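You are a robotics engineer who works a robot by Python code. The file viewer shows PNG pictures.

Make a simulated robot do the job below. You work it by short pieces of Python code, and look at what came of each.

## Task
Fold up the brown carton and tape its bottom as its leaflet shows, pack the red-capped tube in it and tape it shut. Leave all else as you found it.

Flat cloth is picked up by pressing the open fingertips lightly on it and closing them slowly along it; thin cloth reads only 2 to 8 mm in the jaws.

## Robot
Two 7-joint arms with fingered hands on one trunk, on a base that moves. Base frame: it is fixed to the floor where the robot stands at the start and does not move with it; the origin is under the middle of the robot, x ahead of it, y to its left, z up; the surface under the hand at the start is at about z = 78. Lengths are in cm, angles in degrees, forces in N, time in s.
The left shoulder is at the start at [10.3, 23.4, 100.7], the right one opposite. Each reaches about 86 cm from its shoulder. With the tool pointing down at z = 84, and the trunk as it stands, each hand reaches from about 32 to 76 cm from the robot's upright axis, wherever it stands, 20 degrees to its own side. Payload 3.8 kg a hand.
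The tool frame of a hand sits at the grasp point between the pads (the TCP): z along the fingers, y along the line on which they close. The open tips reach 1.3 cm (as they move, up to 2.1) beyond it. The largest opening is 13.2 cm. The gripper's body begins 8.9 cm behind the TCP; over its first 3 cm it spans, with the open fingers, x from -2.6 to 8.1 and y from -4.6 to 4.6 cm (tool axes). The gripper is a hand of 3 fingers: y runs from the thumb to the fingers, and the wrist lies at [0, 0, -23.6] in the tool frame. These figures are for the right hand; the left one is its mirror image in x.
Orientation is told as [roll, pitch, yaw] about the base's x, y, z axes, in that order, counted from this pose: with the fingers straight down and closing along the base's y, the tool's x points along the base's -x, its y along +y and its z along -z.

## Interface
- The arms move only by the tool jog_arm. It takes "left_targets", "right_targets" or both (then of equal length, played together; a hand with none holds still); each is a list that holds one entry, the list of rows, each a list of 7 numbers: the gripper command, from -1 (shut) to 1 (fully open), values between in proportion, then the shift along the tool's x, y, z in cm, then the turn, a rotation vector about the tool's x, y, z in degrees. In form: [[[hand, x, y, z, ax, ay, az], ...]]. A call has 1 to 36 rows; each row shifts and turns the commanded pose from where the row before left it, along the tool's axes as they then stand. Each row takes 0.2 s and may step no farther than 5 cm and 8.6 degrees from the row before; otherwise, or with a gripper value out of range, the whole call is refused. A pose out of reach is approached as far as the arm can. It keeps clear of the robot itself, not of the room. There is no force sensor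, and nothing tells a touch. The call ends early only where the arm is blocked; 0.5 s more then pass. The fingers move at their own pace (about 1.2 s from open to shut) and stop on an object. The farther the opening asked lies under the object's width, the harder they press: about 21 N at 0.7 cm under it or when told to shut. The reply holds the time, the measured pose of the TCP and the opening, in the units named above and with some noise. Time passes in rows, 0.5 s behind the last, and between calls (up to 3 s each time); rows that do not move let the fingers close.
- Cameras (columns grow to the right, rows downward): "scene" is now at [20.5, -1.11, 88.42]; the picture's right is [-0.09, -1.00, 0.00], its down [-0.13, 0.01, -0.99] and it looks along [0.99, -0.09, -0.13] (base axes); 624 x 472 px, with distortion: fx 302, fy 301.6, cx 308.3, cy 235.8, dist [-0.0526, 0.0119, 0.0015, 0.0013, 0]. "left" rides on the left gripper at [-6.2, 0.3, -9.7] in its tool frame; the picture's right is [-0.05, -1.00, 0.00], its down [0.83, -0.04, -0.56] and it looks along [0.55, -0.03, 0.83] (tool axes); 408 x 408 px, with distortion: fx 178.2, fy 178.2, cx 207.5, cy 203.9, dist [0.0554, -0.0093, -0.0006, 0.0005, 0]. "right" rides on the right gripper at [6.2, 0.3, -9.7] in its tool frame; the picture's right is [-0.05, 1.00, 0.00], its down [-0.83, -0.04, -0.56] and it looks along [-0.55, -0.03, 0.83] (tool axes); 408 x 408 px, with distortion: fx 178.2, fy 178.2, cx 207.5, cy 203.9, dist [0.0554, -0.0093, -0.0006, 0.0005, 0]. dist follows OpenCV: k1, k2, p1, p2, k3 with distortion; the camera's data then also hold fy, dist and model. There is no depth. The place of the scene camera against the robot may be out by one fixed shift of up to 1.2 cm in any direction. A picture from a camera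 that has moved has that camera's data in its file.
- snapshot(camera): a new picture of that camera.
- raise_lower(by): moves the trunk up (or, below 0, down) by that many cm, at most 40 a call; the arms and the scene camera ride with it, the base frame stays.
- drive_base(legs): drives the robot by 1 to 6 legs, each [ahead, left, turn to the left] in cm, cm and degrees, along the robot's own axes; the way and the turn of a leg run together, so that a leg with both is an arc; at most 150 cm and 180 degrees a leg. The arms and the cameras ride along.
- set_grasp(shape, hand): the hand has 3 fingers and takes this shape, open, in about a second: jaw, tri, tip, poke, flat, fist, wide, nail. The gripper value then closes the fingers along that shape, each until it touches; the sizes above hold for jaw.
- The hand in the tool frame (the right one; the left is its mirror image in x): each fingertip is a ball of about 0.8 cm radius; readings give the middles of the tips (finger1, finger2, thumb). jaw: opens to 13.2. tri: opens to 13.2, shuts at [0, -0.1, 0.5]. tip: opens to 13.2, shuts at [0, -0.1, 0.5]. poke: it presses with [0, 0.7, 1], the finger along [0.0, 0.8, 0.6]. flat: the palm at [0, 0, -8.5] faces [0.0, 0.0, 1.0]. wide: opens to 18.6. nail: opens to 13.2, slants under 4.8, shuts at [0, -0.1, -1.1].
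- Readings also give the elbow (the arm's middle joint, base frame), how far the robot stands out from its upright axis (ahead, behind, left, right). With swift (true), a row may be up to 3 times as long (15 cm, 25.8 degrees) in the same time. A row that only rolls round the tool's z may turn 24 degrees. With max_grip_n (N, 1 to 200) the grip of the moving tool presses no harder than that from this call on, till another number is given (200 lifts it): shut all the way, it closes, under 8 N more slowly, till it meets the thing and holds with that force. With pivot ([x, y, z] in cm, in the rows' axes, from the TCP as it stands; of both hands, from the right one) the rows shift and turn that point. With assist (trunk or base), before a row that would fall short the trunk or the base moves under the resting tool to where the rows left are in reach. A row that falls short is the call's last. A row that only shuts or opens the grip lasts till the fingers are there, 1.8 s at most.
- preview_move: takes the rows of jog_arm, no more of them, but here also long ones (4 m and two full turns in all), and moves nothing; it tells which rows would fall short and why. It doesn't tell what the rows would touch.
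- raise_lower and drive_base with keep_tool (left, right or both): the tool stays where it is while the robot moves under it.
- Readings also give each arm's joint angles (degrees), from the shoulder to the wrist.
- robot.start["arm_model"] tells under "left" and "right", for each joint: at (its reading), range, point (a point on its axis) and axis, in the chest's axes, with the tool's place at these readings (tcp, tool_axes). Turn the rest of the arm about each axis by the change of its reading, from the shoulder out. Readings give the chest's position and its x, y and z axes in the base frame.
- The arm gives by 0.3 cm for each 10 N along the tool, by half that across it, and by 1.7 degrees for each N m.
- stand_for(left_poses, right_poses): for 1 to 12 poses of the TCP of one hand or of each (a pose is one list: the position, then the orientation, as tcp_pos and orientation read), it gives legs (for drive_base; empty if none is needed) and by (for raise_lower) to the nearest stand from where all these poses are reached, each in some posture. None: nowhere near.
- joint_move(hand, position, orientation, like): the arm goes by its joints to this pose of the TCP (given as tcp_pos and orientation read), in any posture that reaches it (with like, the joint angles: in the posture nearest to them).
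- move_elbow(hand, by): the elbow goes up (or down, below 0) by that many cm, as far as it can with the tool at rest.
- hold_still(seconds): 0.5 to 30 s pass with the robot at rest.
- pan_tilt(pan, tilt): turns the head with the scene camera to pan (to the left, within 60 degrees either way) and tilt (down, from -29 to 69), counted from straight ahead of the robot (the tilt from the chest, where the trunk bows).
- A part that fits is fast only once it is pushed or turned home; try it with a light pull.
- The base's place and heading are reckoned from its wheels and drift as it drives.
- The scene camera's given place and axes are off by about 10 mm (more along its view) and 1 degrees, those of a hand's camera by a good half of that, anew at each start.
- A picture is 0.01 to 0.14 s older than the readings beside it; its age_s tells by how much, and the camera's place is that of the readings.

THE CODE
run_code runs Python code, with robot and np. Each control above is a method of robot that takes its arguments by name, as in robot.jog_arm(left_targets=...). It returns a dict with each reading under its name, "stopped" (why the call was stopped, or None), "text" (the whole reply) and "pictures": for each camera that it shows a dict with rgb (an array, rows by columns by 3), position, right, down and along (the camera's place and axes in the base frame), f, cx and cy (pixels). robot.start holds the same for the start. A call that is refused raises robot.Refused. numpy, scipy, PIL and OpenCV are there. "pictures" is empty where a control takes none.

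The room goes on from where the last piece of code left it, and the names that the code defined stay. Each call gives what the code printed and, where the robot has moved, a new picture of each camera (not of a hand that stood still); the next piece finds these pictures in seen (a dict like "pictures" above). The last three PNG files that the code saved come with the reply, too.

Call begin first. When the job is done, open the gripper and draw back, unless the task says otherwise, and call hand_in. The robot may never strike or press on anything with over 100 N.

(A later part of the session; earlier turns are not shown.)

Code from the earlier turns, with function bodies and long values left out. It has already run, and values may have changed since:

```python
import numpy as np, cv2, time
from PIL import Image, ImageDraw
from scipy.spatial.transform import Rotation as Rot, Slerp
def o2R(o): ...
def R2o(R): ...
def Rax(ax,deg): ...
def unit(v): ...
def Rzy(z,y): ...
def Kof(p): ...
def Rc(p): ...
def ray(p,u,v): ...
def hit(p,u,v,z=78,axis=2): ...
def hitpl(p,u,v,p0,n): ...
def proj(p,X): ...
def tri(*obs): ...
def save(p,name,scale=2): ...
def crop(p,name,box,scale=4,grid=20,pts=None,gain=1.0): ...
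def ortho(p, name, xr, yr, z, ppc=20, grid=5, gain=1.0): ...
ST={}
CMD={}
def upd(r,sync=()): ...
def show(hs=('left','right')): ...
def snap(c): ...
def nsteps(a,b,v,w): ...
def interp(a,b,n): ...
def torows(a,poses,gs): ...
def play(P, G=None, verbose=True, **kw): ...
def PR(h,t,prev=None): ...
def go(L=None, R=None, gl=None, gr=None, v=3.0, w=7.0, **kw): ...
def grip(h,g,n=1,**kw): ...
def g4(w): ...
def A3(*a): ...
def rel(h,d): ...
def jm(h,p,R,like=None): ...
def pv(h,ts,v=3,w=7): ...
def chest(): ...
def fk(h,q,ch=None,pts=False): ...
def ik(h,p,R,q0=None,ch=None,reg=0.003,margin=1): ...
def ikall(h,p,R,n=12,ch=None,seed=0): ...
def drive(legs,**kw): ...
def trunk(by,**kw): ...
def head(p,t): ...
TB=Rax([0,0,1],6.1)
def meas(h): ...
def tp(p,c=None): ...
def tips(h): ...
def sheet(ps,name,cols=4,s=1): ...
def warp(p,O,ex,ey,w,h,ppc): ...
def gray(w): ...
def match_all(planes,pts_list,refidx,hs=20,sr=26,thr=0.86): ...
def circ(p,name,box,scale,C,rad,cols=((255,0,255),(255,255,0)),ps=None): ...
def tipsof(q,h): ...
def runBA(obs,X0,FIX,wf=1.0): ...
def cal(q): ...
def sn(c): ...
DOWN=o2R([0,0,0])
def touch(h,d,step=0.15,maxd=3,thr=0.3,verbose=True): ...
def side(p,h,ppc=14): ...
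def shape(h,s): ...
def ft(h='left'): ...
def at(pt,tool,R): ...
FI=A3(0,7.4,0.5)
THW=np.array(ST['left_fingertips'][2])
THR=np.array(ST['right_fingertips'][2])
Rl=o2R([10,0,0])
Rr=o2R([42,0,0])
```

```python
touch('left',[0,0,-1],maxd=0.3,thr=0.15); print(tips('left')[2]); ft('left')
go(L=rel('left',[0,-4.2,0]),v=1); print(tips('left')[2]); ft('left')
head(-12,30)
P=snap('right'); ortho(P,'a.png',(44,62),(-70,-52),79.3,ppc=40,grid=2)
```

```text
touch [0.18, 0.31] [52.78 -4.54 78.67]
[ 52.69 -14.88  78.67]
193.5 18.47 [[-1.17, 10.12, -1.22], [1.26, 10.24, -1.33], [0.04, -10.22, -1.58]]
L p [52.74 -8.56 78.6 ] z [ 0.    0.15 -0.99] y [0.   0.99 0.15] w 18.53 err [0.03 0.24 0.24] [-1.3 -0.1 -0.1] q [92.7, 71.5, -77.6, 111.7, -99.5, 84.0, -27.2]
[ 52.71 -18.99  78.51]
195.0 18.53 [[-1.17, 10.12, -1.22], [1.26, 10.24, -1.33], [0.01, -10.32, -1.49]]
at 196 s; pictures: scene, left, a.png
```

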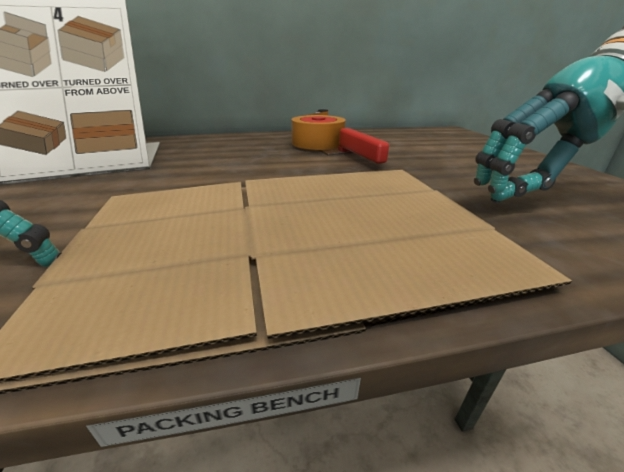

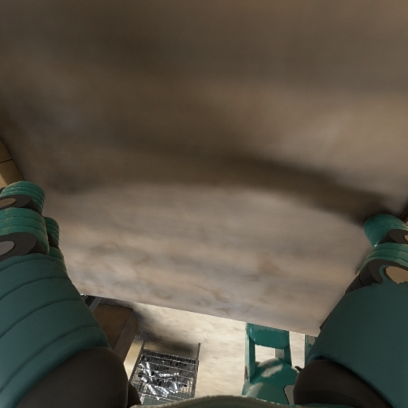

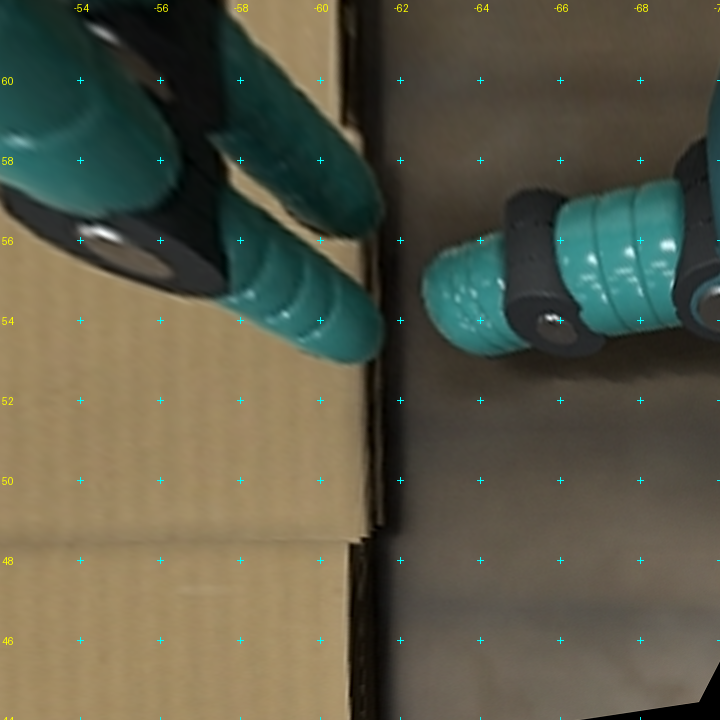

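```python
def st2():
    for h in('left','right'):
        p,R=meas(h); print(' ',h[0],'thumb',tips(h)[2],'err',p-CMD[h][0],np.degrees(Rot.from_matrix(R@CMD[h][1].T).as_rotvec()).round(1),ST[h+'_width'],end='')
    print()
go(R=at((53.5,-63,79.0),THR,Rr),v=1,verbose=False); st2()
for y in [-62.2,-61.9,-61.6,-61.4]:
    go(R=at((53.5,y,79.0),THR,Rr),v=1,verbose=False); st2()
crop(snap('scene'),'a.png',(380,130,624,320),5,grid=0)
```

```text
l thumb [ 52.64 -18.84  78.65] err [0.04 0.28 0.26] [-1.3 -0.1 -0.4] 18.5  r thumb [ 53.37 -62.75  78.94] err [-0.13  0.25 -0.06] [-0.1 -0.1 -0. ] 0.5
  l thumb [ 52.68 -18.83  78.66] err [0.04 0.3  0.25] [-1.4 -0.1 -0.2] 18.52  r thumb [ 53.44 -61.92  79.05] err [-0.06  0.28  0.05] [-0.1 -0.1  0.1] 0.5
  l thumb [ 52.68 -18.83  78.66] err [0.04 0.3  0.25] [-1.4 -0.1 -0.2] 18.52  r thumb [ 53.22 -61.63  79.07] err [-0.28  0.27  0.07] [-0.1 -0.1  0.1] 0.5
  l thumb [ 52.68 -18.83  78.66] err [0.04 0.3  0.25] [-1.4 -0.1 -0.2] 18.51  r thumb [ 53.44 -61.59  78.92] err [-0.1   0.13  0.01] [-0.1 -0.2  0.1] 0.61
  l thumb [ 52.68 -18.82  78.67] err [0.04 0.31 0.26] [-1.4 -0.1 -0.2] 18.5  r thumb [ 53.47 -61.51  78.98] err [-0.08  0.01  0.07] [-0.2 -0.2  0.2] 0.65
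at 200 s; pictures: scene, right, a.png
```

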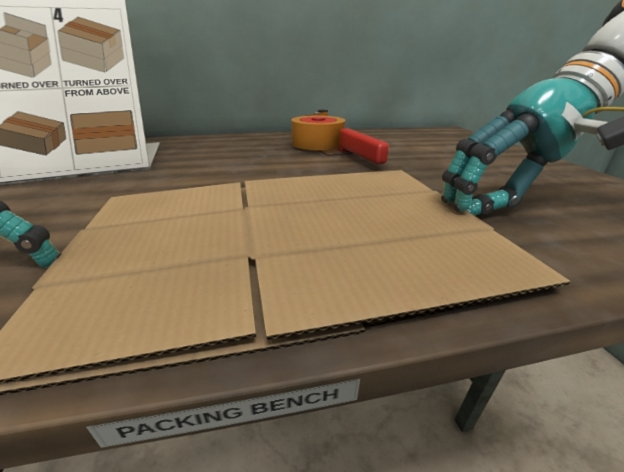

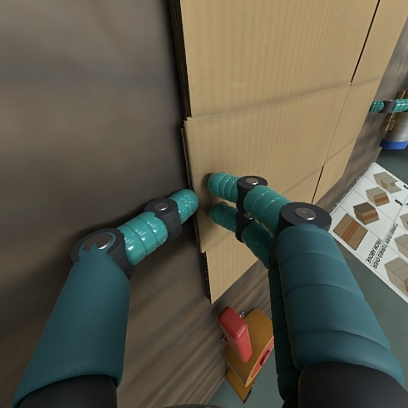

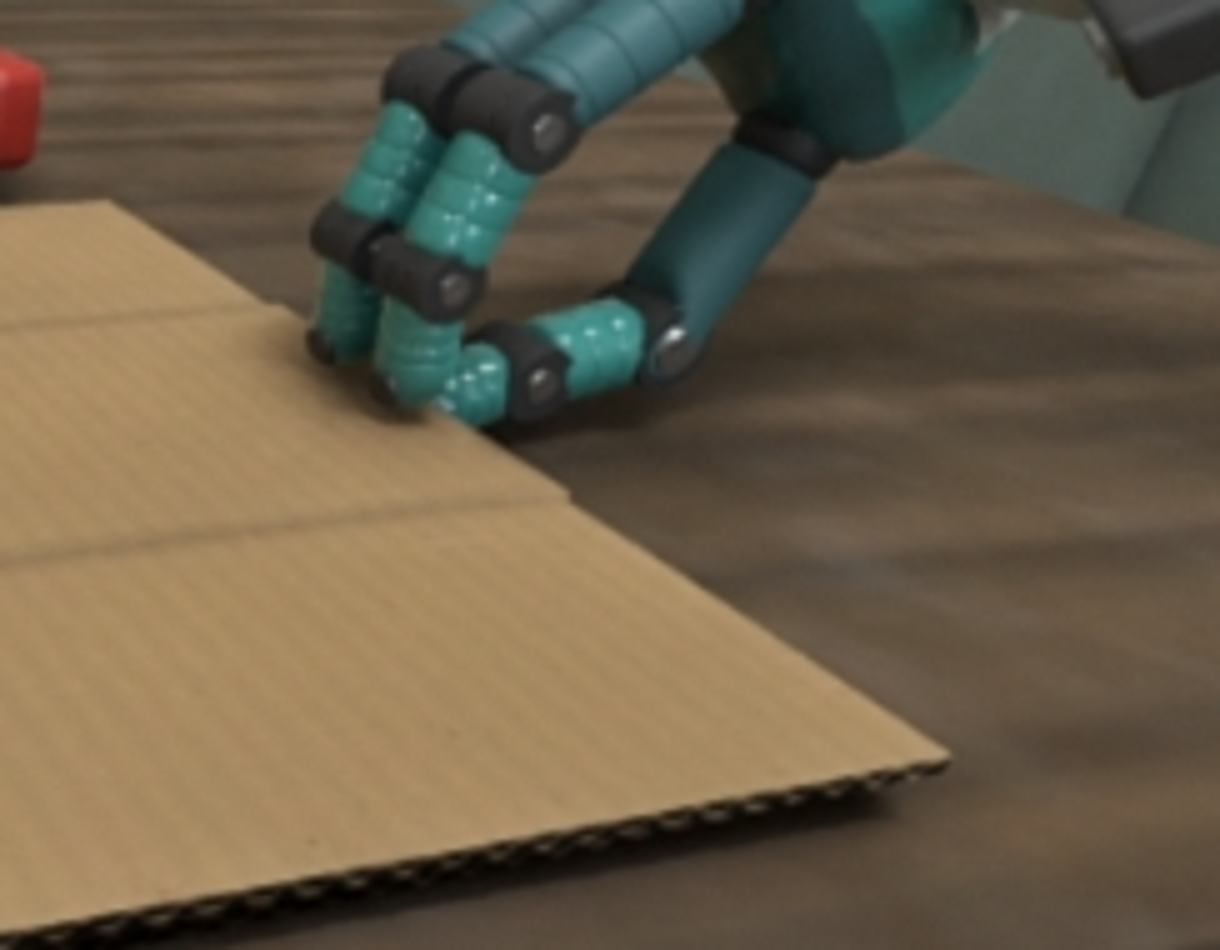

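```python
def arc(th,pre=0.5,dz=0):
    t=np.radians(th); t0=np.radians(2.7)
    return at((53.5,-61.85+pre+16.95*(np.cos(t0)-np.cos(t)),79.0+dz+16.95*(np.sin(t)-np.sin(t0))),THR,Rr)
go(R=[arc(t) for t in (3,4,5,6,8,10,12)],v=0.5,verbose=False); st2()
```

```text
l thumb [ 52.74 -18.84  78.59] err [0.02 0.25 0.3 ] [-1.4 -0.1 -0.2] 18.51  r thumb [ 53.56 -61.15  81.63] err [ 0.09 -0.08 -0.03] [-0.4 -0.1 -0. ] 0.52
at 202 s; pictures: scene, right
```

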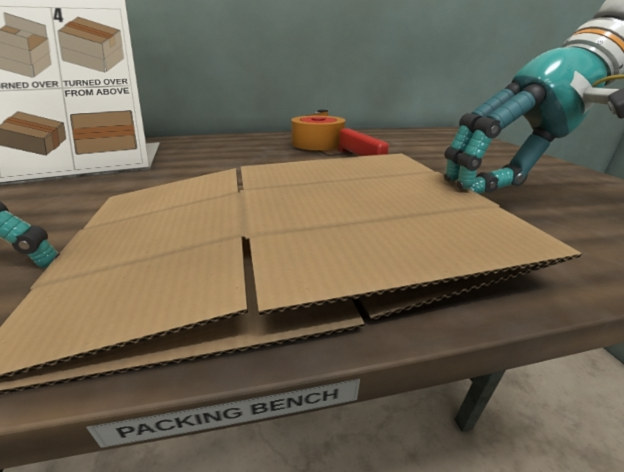

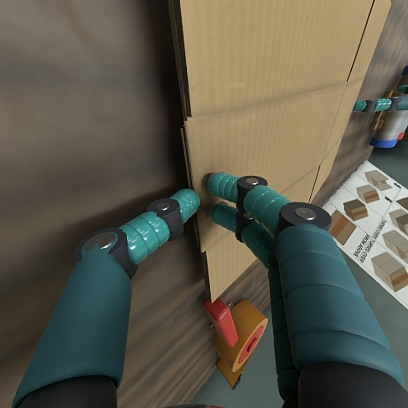

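```python
head(0,20)
for seg in ([15,18,21,24],[27,30,33,36],[39,42,45]):
    go(R=[arc(t,0.5) for t in seg],v=0.5,verbose=False); st2()
```

```text
l thumb [ 52.76 -18.82  78.66] err [0.09 0.21 0.25] [-1.6 -0.1 -0.2] 18.51  r thumb [ 53.35 -60.09  84.95] err [-0.12 -0.12 -0.08] [-0.3 -0.2 -0. ] 0.53
  l thumb [ 52.66 -18.78  78.7 ] err [-0.03  0.44  0.32] [-1.1 -0.1 -0.1] 18.51  r thumb [ 53.48 -58.14  88.25] err [-0.04 -0.15  0.11] [-0.4 -0.1 -0.1] 0.54
  l thumb [ 52.67 -18.76  78.66] err [0.02 0.24 0.32] [-1.3 -0.1 -0.2] 18.52  r thumb [ 53.52 -56.61  90.52] err [-0.04 -0.18  0.29] [-0.4 -0.4 -0.1] 0.63
at 209 s; pictures: scene, right
```

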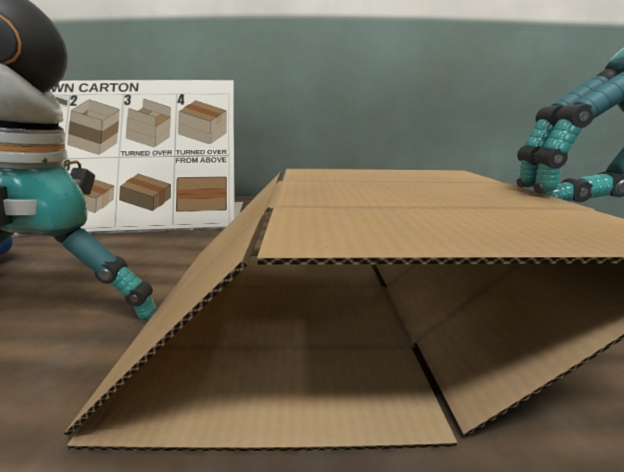

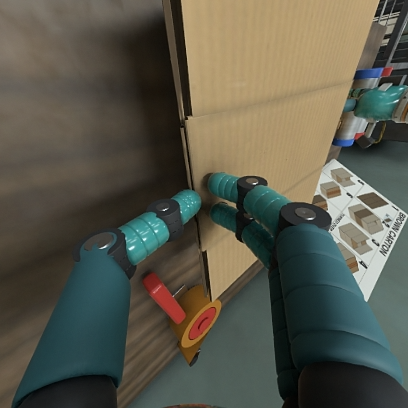

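```python
for seg in ([48,51,54,57,60],[63,66,69,72,75],[78,81,84,87,90]):
    go(R=[arc(t,0.15,0.1) for t in seg],v=1,verbose=False); st2()
```

```text
l thumb [ 52.67 -18.77  78.65] err [0.02 0.23 0.31] [-1.3 -0.1 -0.2] 18.51  r thumb [ 53.33 -53.11  93.28] err [-0.11  0.05  0.32] [-0.2 -0.2 -0. ] 0.58
  l thumb [ 52.74 -18.78  78.74] err [0.03 0.2  0.29] [-1.3 -0.1 -0.2] 18.52  r thumb [ 53.33 -49.24  94.16] err [-0.17  0.11  0.01] [-0.1 -0.1  0.1] 0.51
  l thumb [ 52.74 -18.92  78.61] err [0.06 0.22 0.31] [-1.3 -0.1 -0.2] 18.5  r thumb [ 53.44 -44.54  95.15] err [-0.13  0.24 -0.08] [-0.1 -0.1  0.1] 0.69
at 213 s; pictures: scene, right
```

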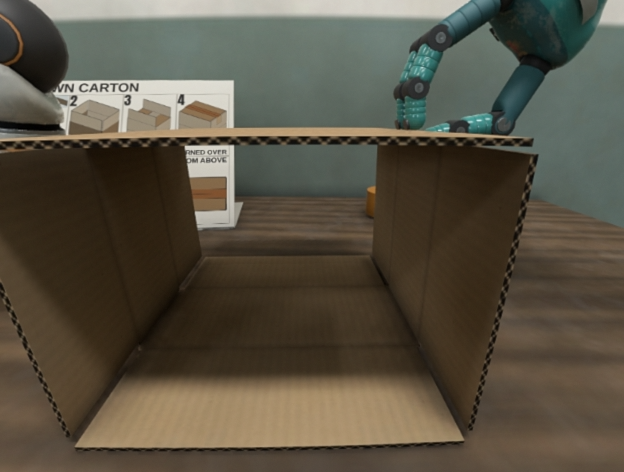

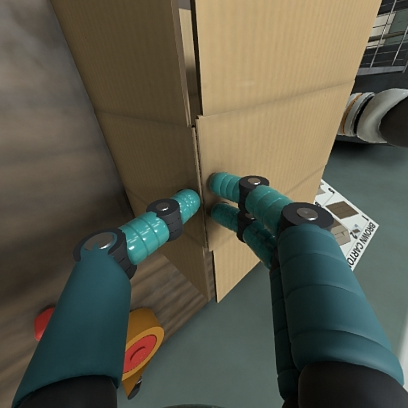

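```python
def fplane(p,name,x,yr,zr,ppc=24,gain=1.3):
    w=warp(p,A3(x,yr[1],zr[1]),A3(0,-1,0),A3(0,0,-1),yr[1]-yr[0],zr[1]-zr[0],ppc)
    im=Image.fromarray(np.clip(w*float(gain),0,255).astype('u1')); d=ImageDraw.Draw(im)
    for y in np.arange(np.ceil(yr[0]/2)*2,yr[1],2):
        U=(yr[1]-y)*ppc; d.text((U-8,2),'%g'%y,fill=(255,255,0))
        for z in np.arange(np.ceil(zr[0]/2)*2,zr[1],2):
            V=(zr[1]-z)*ppc; d.line([U-2,V,U+2,V],fill=(0,255,255)); d.line([U,V-2,U,V+2],fill=(0,255,255))
    for z in np.arange(np.ceil(zr[0]/2)*2,zr[1],2): d.text((2,(zr[1]-z)*ppc-5),'%g'%z,fill=(255,255,0))
    im.save(name)
fplane(snap('scene'),'a.png',39.6,(-56,-14),(76,99))
go(R=[arc(t,0.0,0.3) for t in (87,84,81,78,75,72,69)],v=1,verbose=False); st2()
upd(robot.hold_still(seconds=1))
fplane(snap('scene'),'b.png',39.6,(-56,-14),(76,99))
```

```text
l thumb [ 52.69 -18.88  78.59] err [0.07 0.15 0.29] [-1.4 -0.2 -0.2] 18.48  r thumb [ 53.39 -50.72  94.19] err [-0.14  0.22 -0.02] [ 0.  -0.3  0.1] 0.37
at 217 s; pictures: scene, right, a.png, b.png
```

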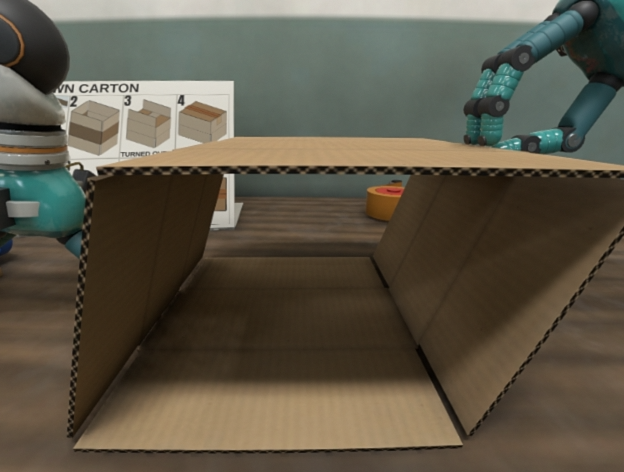

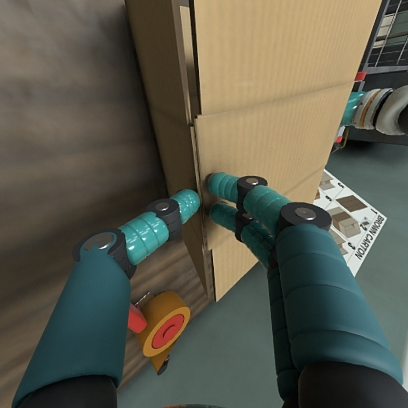

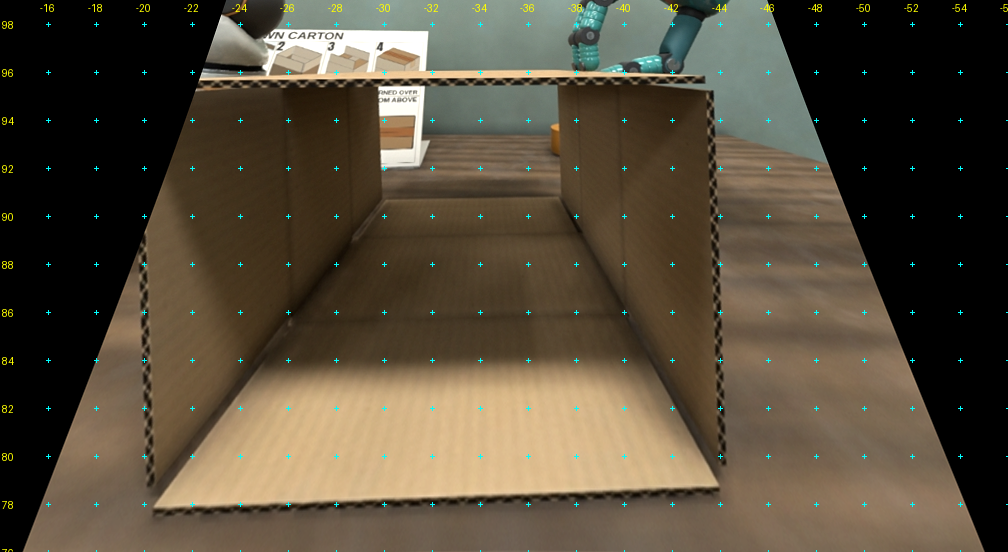

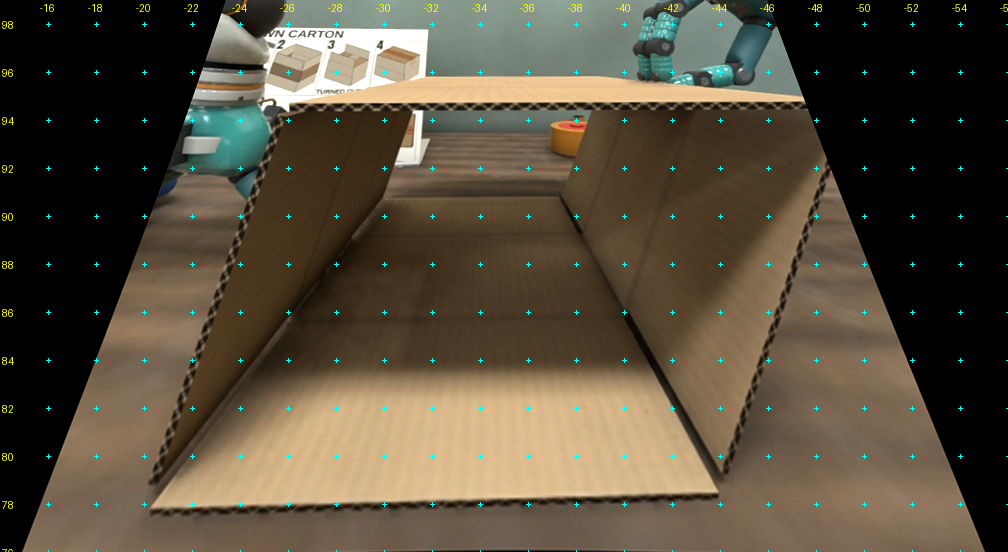

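```python
ims=[]
for seg in ([66,63,60],[57,54,51],[48,45,42]):
    go(R=[arc(t,0.0,0.2) for t in seg],v=1,verbose=False); upd(robot.hold_still(seconds=0.5)); st2()
    ims.append(snap('scene')); ims.append(snap('right'))
sheet(ims,'a.png',2,1)
```

```text
l thumb [ 52.69 -18.84  78.57] err [0.06 0.19 0.27] [-1.4 -0.2 -0.2] 18.49  r thumb [ 53.36 -53.28  92.94] err [-0.17  0.14 -0.05] [ 0.  -0.2  0.1] 0.61
  l thumb [ 52.69 -18.84  78.55] err [0.06 0.19 0.27] [-1.3 -0.2 -0.2] 18.49  r thumb [ 53.43 -55.42  91.4 ] err [-0.11  0.19 -0.08] [0.  0.  0.2] 0.61
  l thumb [ 52.65 -18.82  78.62] err [-0.04  0.39  0.3 ] [-1.3 -0.1 -0.1] 18.51  r thumb [ 53.41 -57.5   89.52] err [-0.07  0.03 -0.15] [ 0.  -0.1  0.1] 0.5
at 222 s; pictures: scene, right, a.png
```

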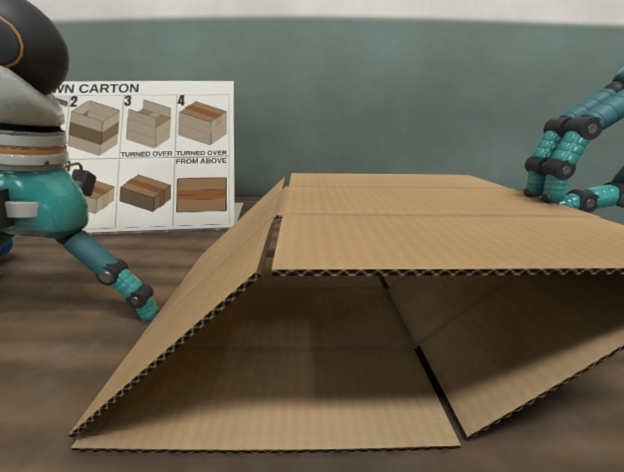

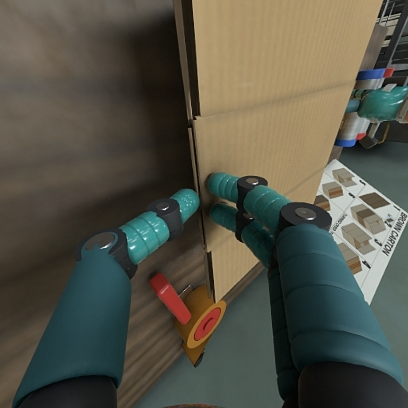

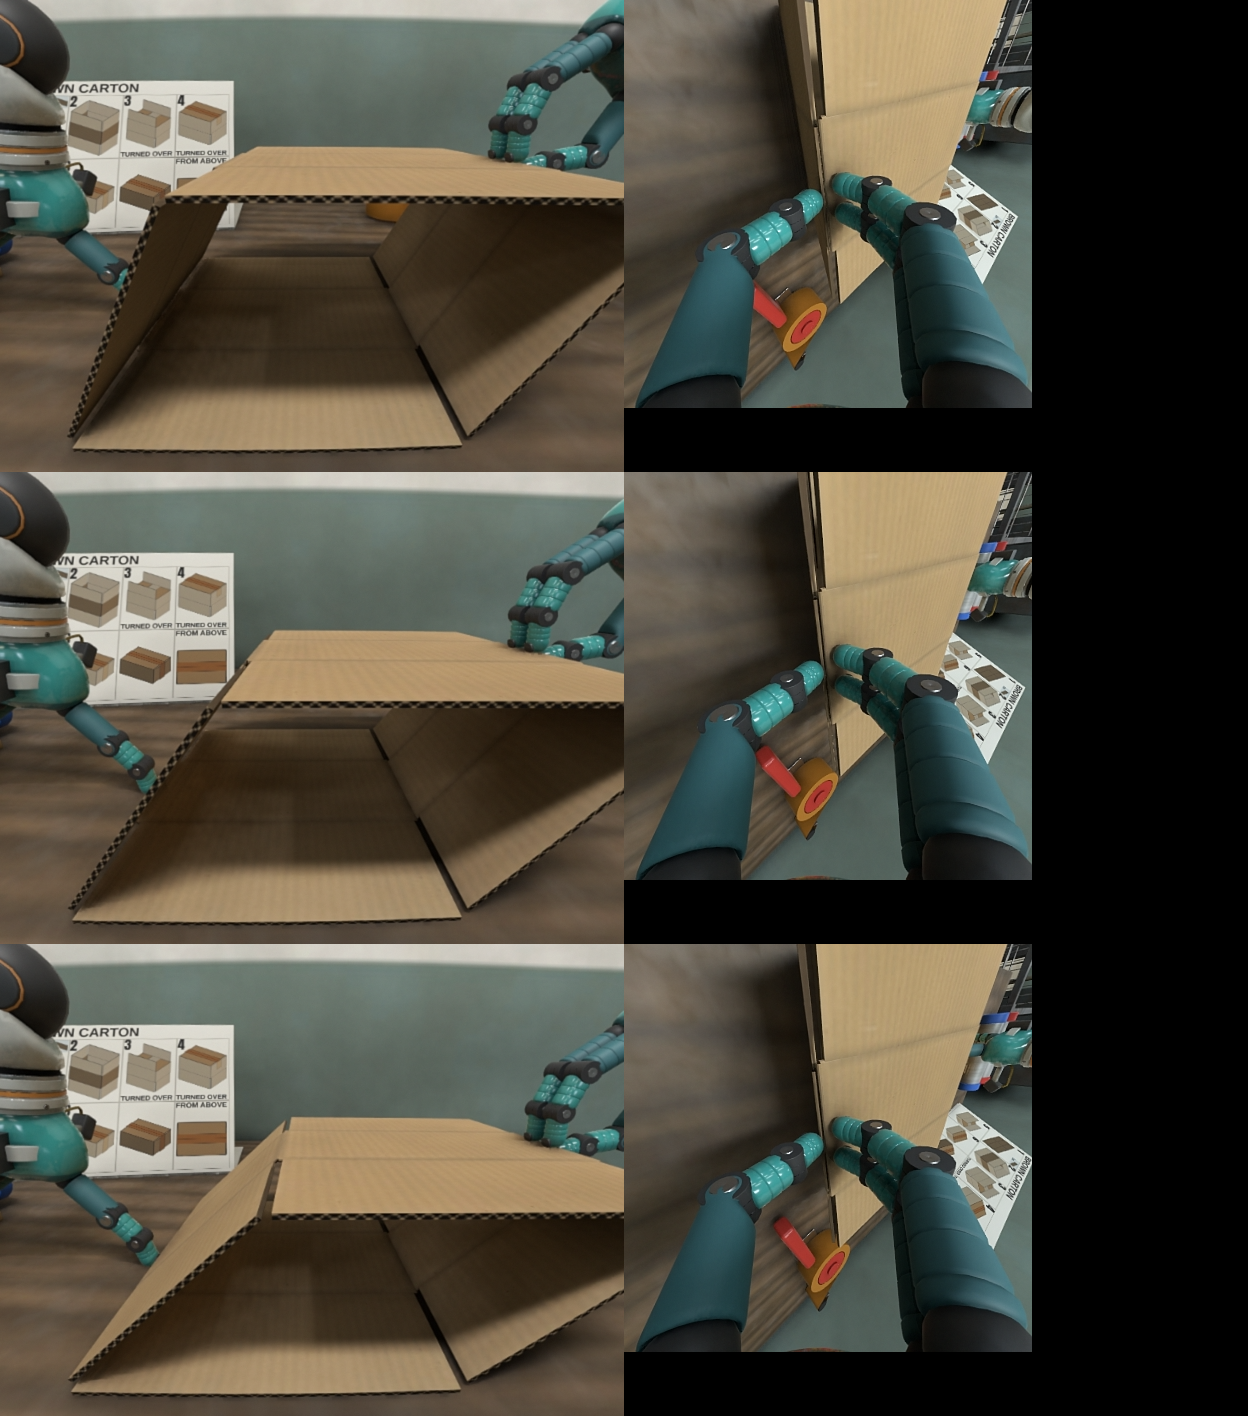

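```python
go(R=[rel('right',[0,-1,0.3]),rel('right',[0,-2,5])],v=0.7,verbose=False); upd(robot.hold_still(seconds=1))
S=snap('scene'); fplane(S,'a.png',39.4,(-56,-14),(76,99))
upd(robot.hold_still(seconds=15)); S=snap('scene'); fplane(S,'b.png',39.4,(-56,-14),(76,99))
```

```text
at 240 s; pictures: scene, right, a.png, b.png
```

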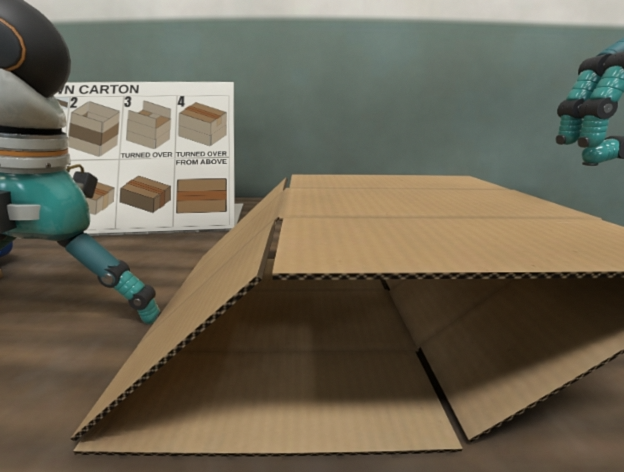

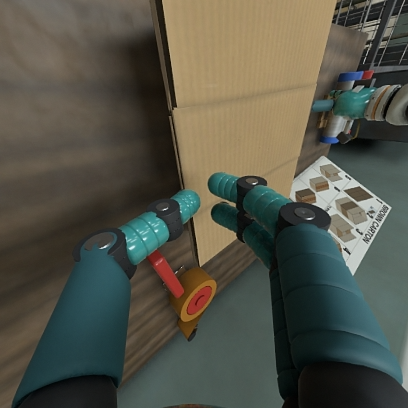

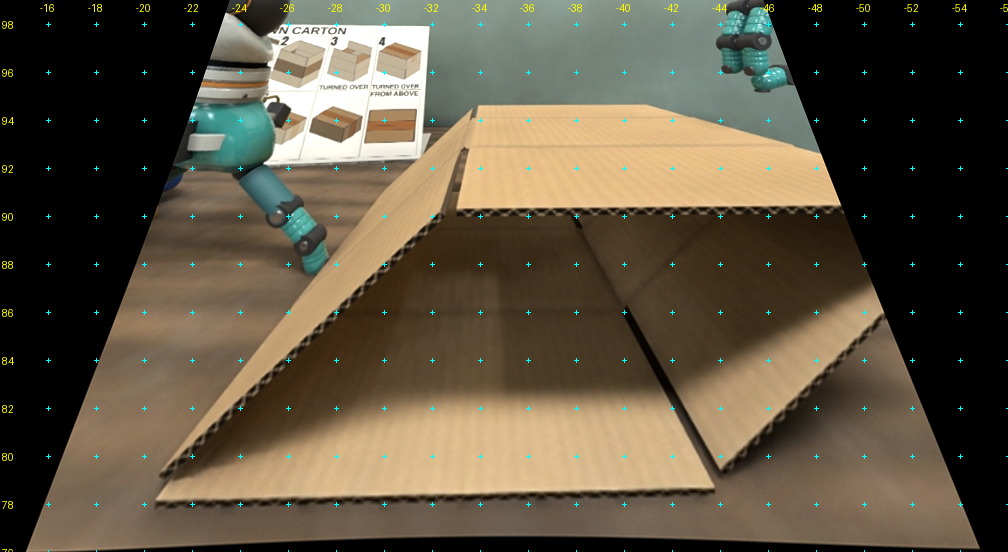

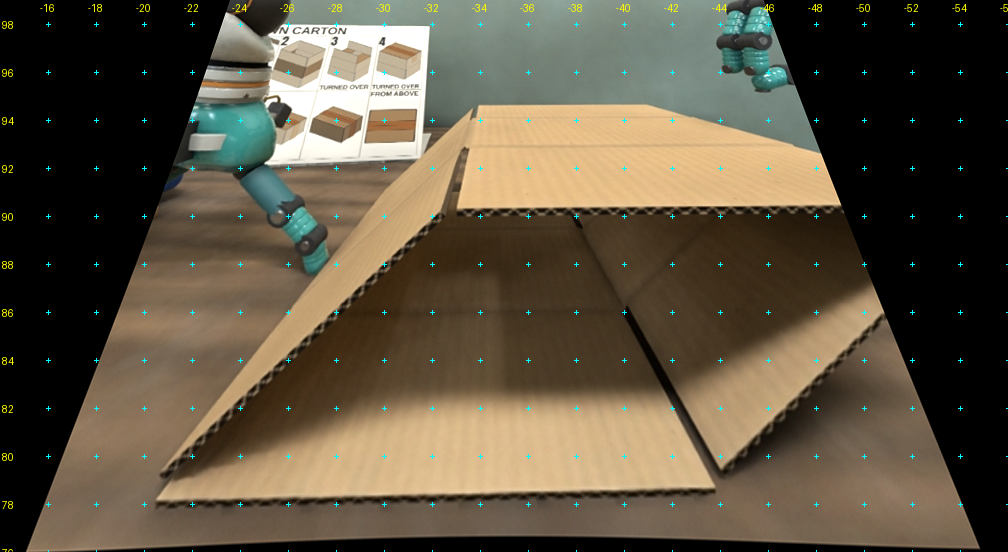

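```python
p,R=arc(43,0.0,0.3)
go(R=[(p+A3(0,-2,2),R),(p+A3(0,-1.2,0.3),R),(p,R)],v=0.7,verbose=False); st2()
go(R=[arc(t,0.15,0.15) for t in range(45,91,3)],v=1,verbose=False); st2()
go(R=[arc(t,0.15,0.15) for t in range(93,109,3)],v=1,verbose=False); st2()
fplane(snap('scene'),'a.png',39.4,(-56,-14),(76,99))
```

```text
l thumb [ 52.75 -19.04  78.77] err [0.11 0.06 0.29] [-1.3 -0.1 -0.1] 18.51  r thumb [ 53.36 -57.17  89.98] err [-0.12  0.16 -0.01] [ 0.  -0.1  0.1] 0.59
  l thumb [ 52.71 -19.05  78.75] err [0.11 0.05 0.29] [-1.2 -0.2 -0.3] 18.5  r thumb [ 53.19 -44.44  95.14] err [-0.29  0.34 -0.09] [-0.  -0.   0.1] 0.55
  l thumb [ 52.63 -18.8   78.75] err [0.01 0.3  0.23] [-1.5 -0.2 -0.2] 18.51  r thumb [ 53.34 -39.3   94.07] err [-0.17  0.26 -0.24] [-0.3 -0.1  0.1] 0.61
at 248 s; pictures: scene, right, a.png
```

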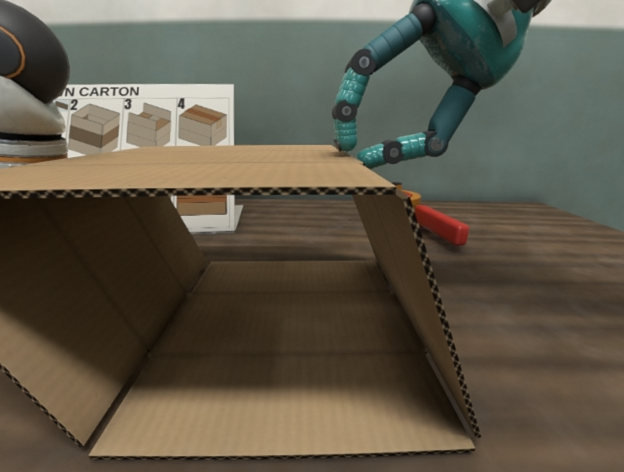

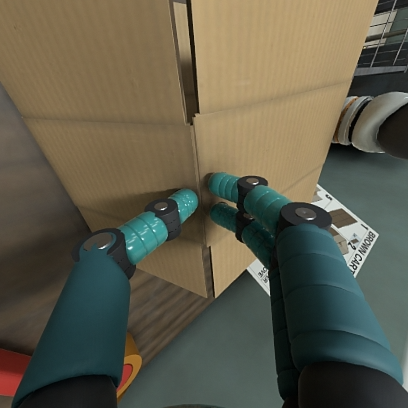

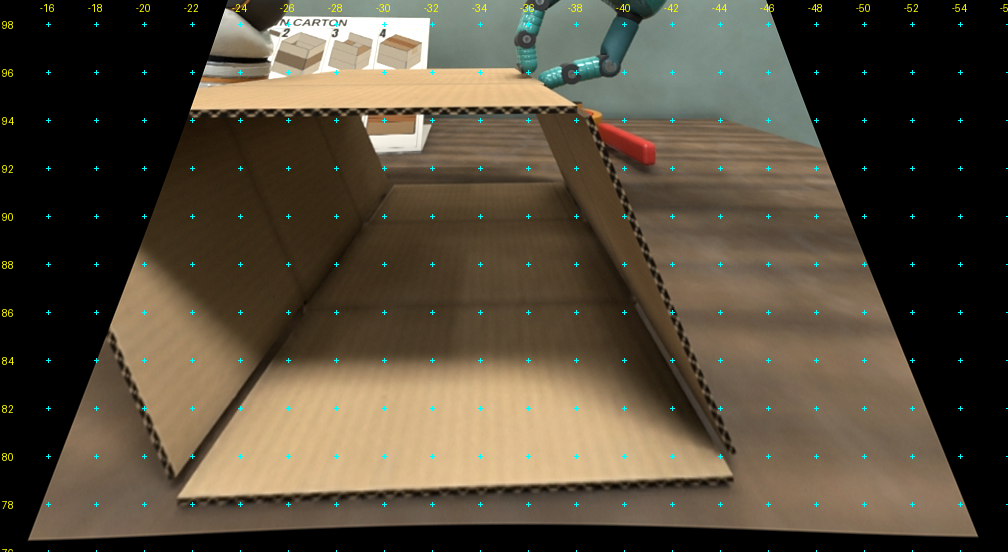

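```python
ims=[]
for seg in ([106,103,100],[97,94,91],[88,85,82],[79,76,73]):
    go(R=[arc(t,0.0,0.65) for t in seg],v=1,verbose=False); upd(robot.hold_still(seconds=0.5))
    ims.append(snap('scene'))
sheet(ims,'a.png',2,1)
```

```text
at 254 s; pictures: scene, right, a.png
```

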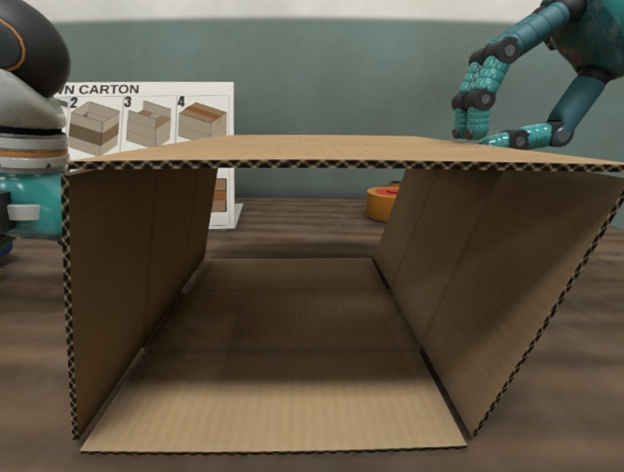

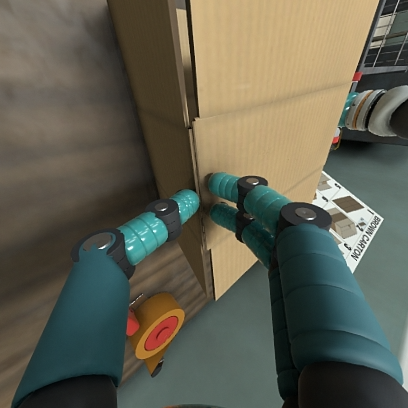

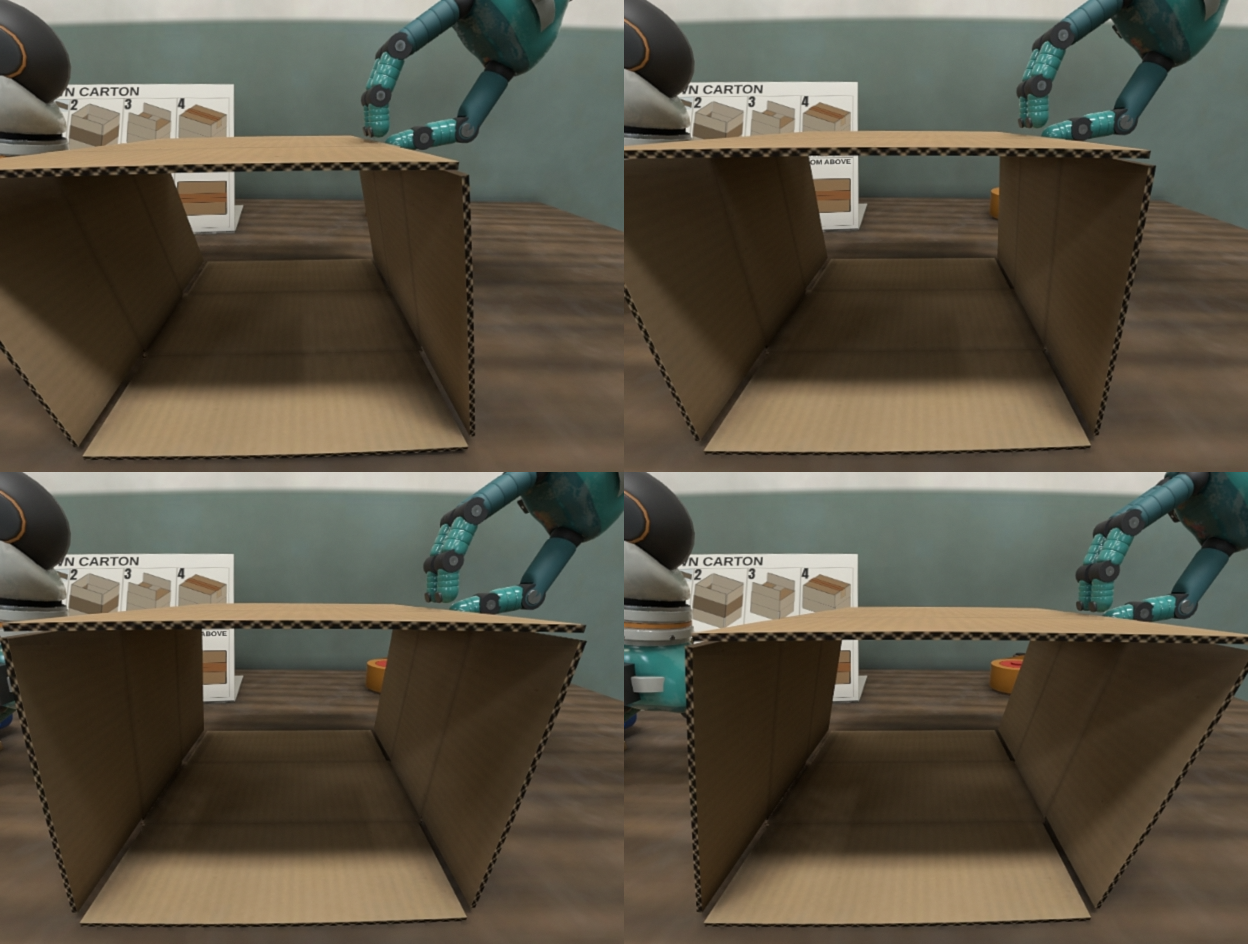

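```python
ims=[]
for k in range(4):
    go(R=rel('right',[0,-1.5,-0.25]),v=0.5,verbose=False); upd(robot.hold_still(seconds=0.5))
    ims.append(snap('scene'))
sheet(ims,'a.png',2,1); fplane(ims[-1],'b.png',39.4,(-56,-14),(76,99))
```

```text
at 261 s; pictures: scene, right, a.png, b.png
```

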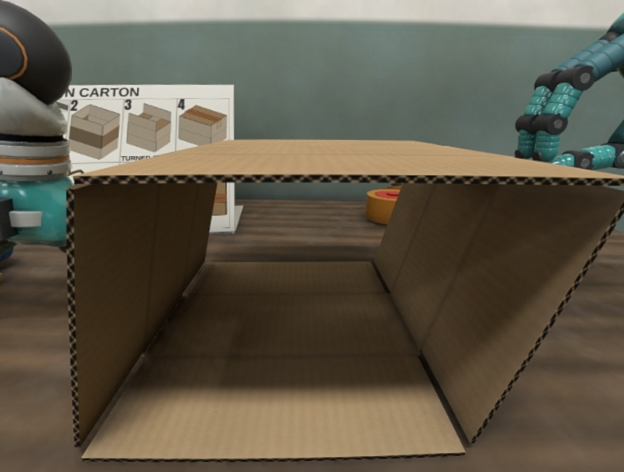

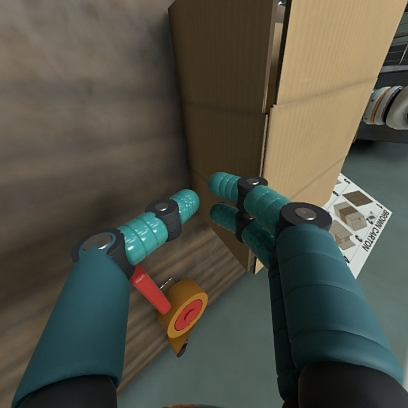

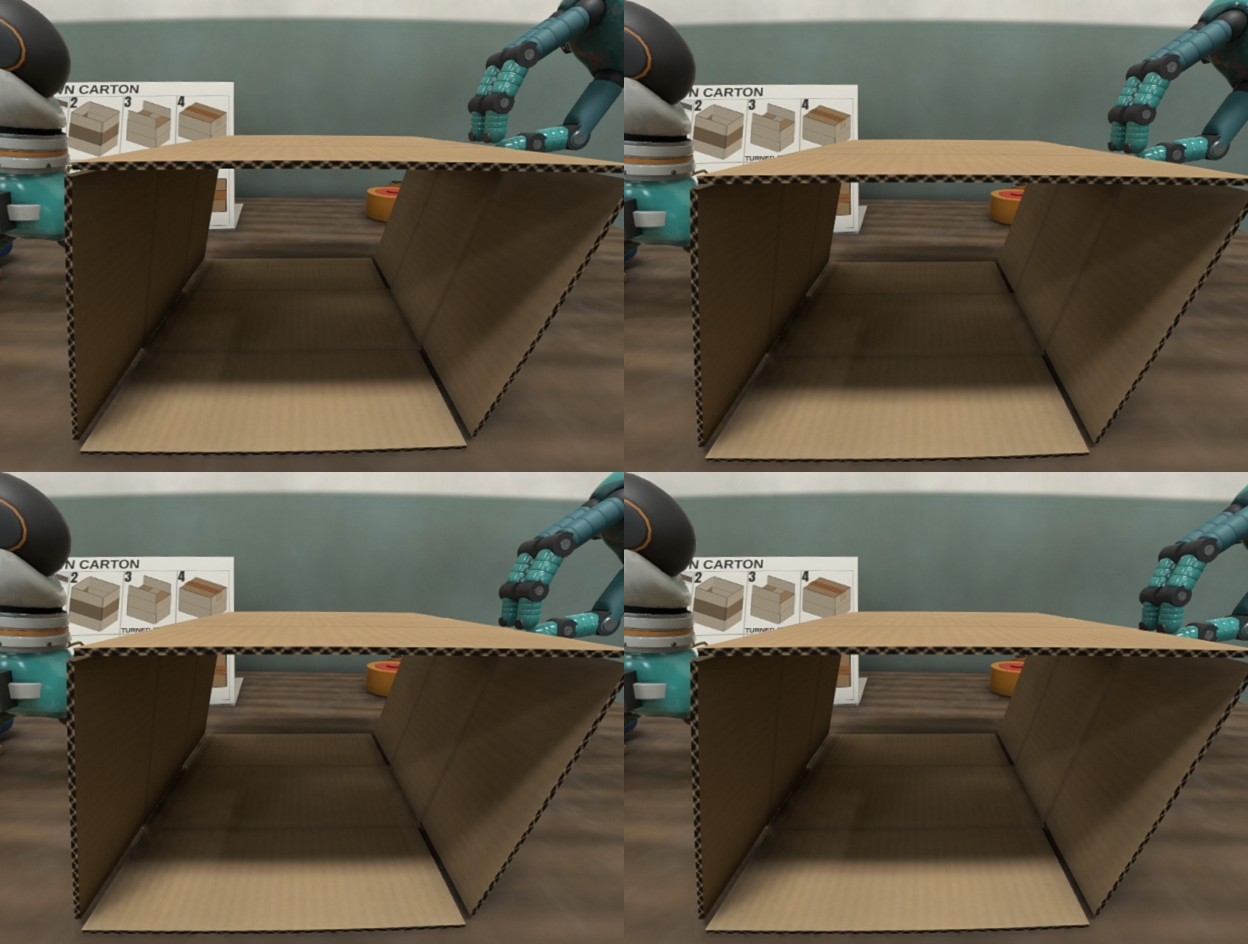

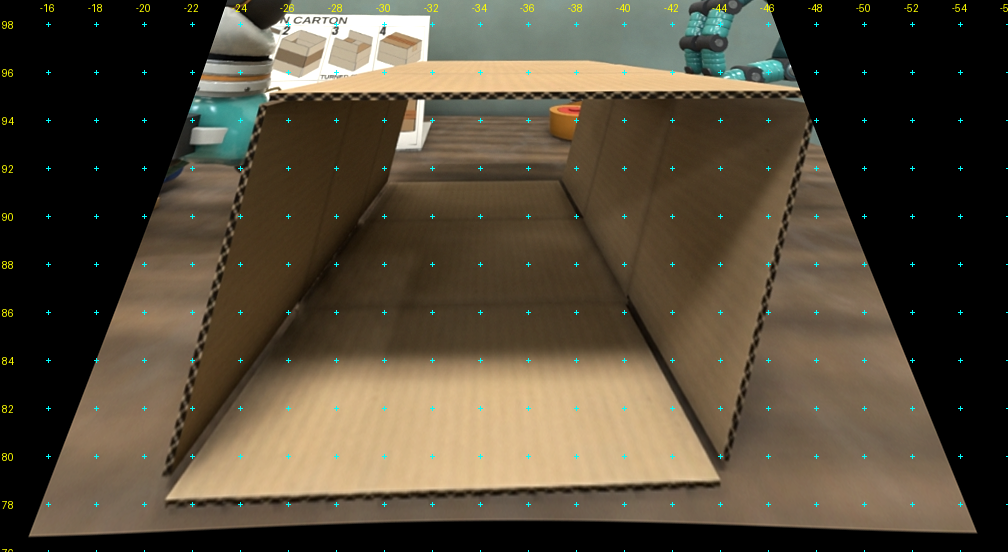

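```python
go(L=[rel('left',[0,2,1]),(A3(52.7,-6,92),DOWN)],verbose=False)
shape('left','jaw'); grip('left',g4(0.6),verbose=False); upd(robot.hold_still(seconds=1)); ft('left')
Rl=Rax([1,0,0],-45)@o2R([0,0,90]); print(Rl)
UP=A3(1.2,1.0,0.5)
T=[(A3(52.7,-8,92),o2R([0,0,45])),at((52.7,-12,88),UP,Rl),at((52.7,-15,81.2),UP,Rl)]
pv('left',T)
```

```text
jaw 13.21 [[-1.16, 7.54, 0.51], [1.2, 7.58, 0.49], [0.01, -7.65, 0.44]]
267.4 0.65 [[-1.21, 1.11, 0.52], [1.18, 1.06, 0.55], [0.07, -1.2, 0.43]]
[[-0.   -1.    0.  ]
 [-0.71  0.   -0.71]
 [ 0.71 -0.   -0.71]]
every row is in reach
left fingertips at the last pose, as now bent (base frame): [[50.9, -18.7, 79.5], [50.7, -20.4, 81.2], [53.1, -19.7, 80.4]]
at 267 s; pictures: scene, left
```

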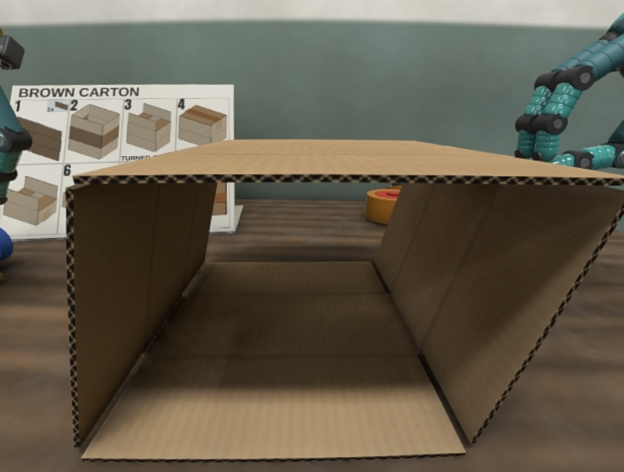

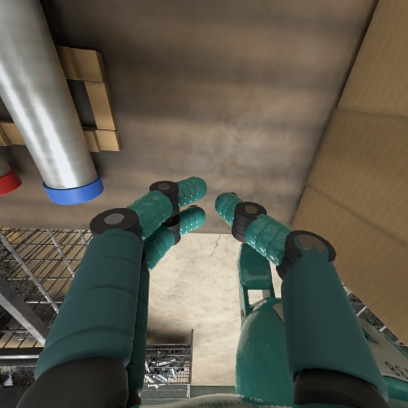

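```python
go(L=T,v=2); 
def lstop(th):
    t=np.radians(th-90); return at((52.9,-20.5+2.3*np.tan(t)+0.85/np.cos(t),80.75),UP,Rl)
go(L=lstop(78),v=1); print(tips('left'))
p,R=arc(74,0.0,0.2)
go(R=[(p+A3(0,-1.2,0.3),R),(p,R)],v=0.7,verbose=False)
ths=list(range(77,111,3))
go(L=[lstop(t+2) for t in ths],R=[arc(t,0.0,0.15) for t in ths],v=1,verbose=False); st2()
fplane(snap('scene'),'a.png',39.4,(-56,-14),(76,99))
```

```text
L p [ 53.72 -13.71  80.73] z [-0.   -0.71 -0.7 ] y [-1. -0.  0.] w 0.65 err [0.02 0.09 0.02] [-0.2  0.2  0.1] q [74.0, 81.9, -69.4, 99.0, -46.0, 49.6, 9.7]
L p [ 53.85 -18.73  80.27] z [-0.   -0.71 -0.7 ] y [-1. -0.  0.] w 0.65 err [-0.05  0.18  0.01] [-0.2  0.1  0.1] q [77.2, 76.9, -71.8, 101.8, -52.2, 44.8, 18.6]
[[ 52.73 -18.25  79.05]
 [ 52.79 -19.96  80.72]
 [ 55.05 -19.09  80.01]]
  l thumb [ 54.98 -17.75  79.98] err [-0.12  0.06 -0.03] [-0.2  0.1  0.1] 0.65  r thumb [ 53.39 -38.77  93.96] err [-0.18  0.32 -0.22] [-0.1 -0.   0.1] 0.43
at 279 s; pictures: scene, right, left, a.png
```

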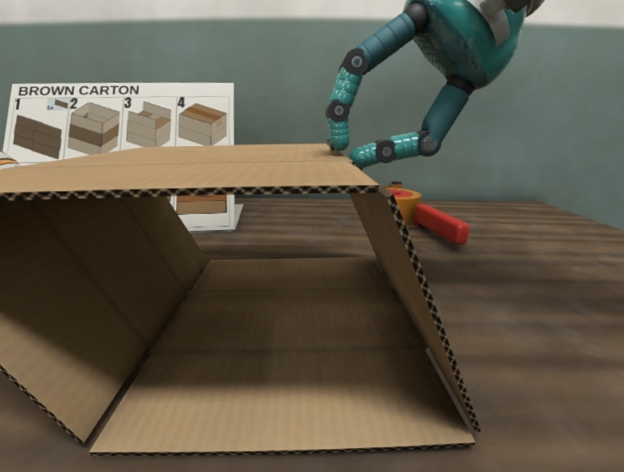

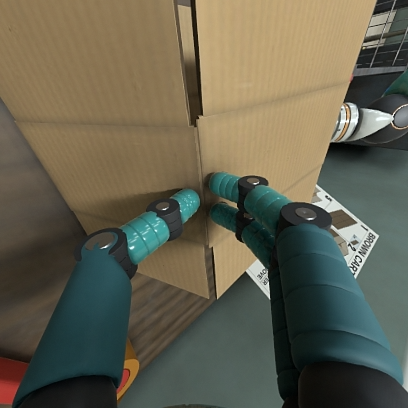

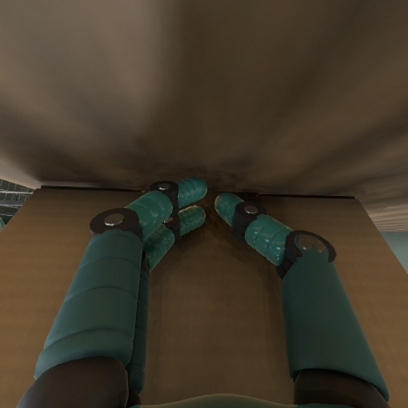

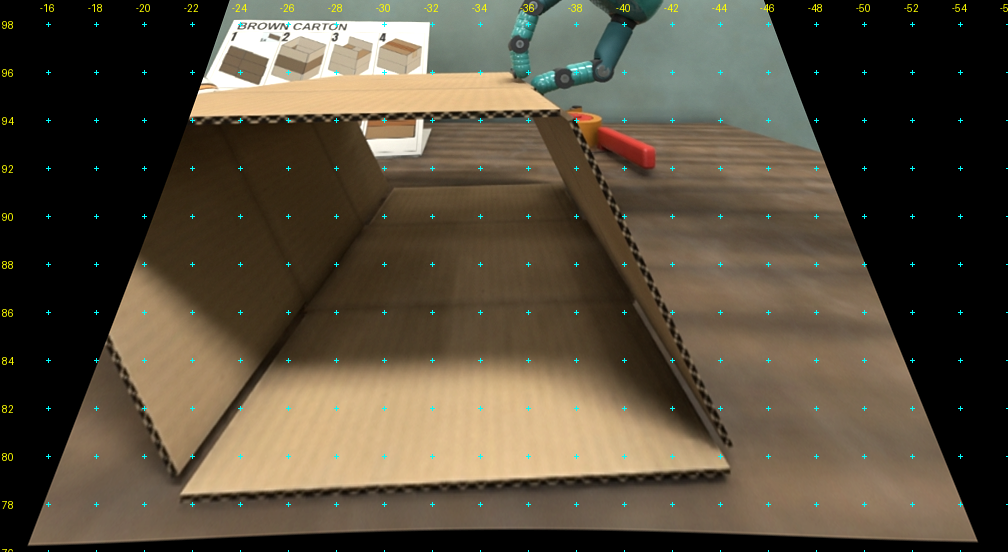

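```python
ths=[112,114,116]
go(L=[lstop(t+3) for t in ths],R=[arc(t,0.0,0.15) for t in ths],v=1,verbose=False); st2()
fplane(snap('scene'),'a.png',39.4,(-56,-14),(76,99))
ths=list(range(113,76,-3))
go(R=[arc(t,0.0,0.65) for t in ths],v=1,verbose=False); upd(robot.hold_still(seconds=1))
fplane(snap('scene'),'b.png',39.4,(-56,-14),(76,99))
```

```text
l thumb [ 55.   -17.21  79.93] err [-0.1   0.19 -0.07] [-0.1  0.2  0.1] 0.65  r thumb [ 53.48 -37.35  93.22] err [-0.07  0.16 -0.29] [-0.1 -0.   0.1] 0.5
at 284 s; pictures: scene, right, left, a.png, b.png
```

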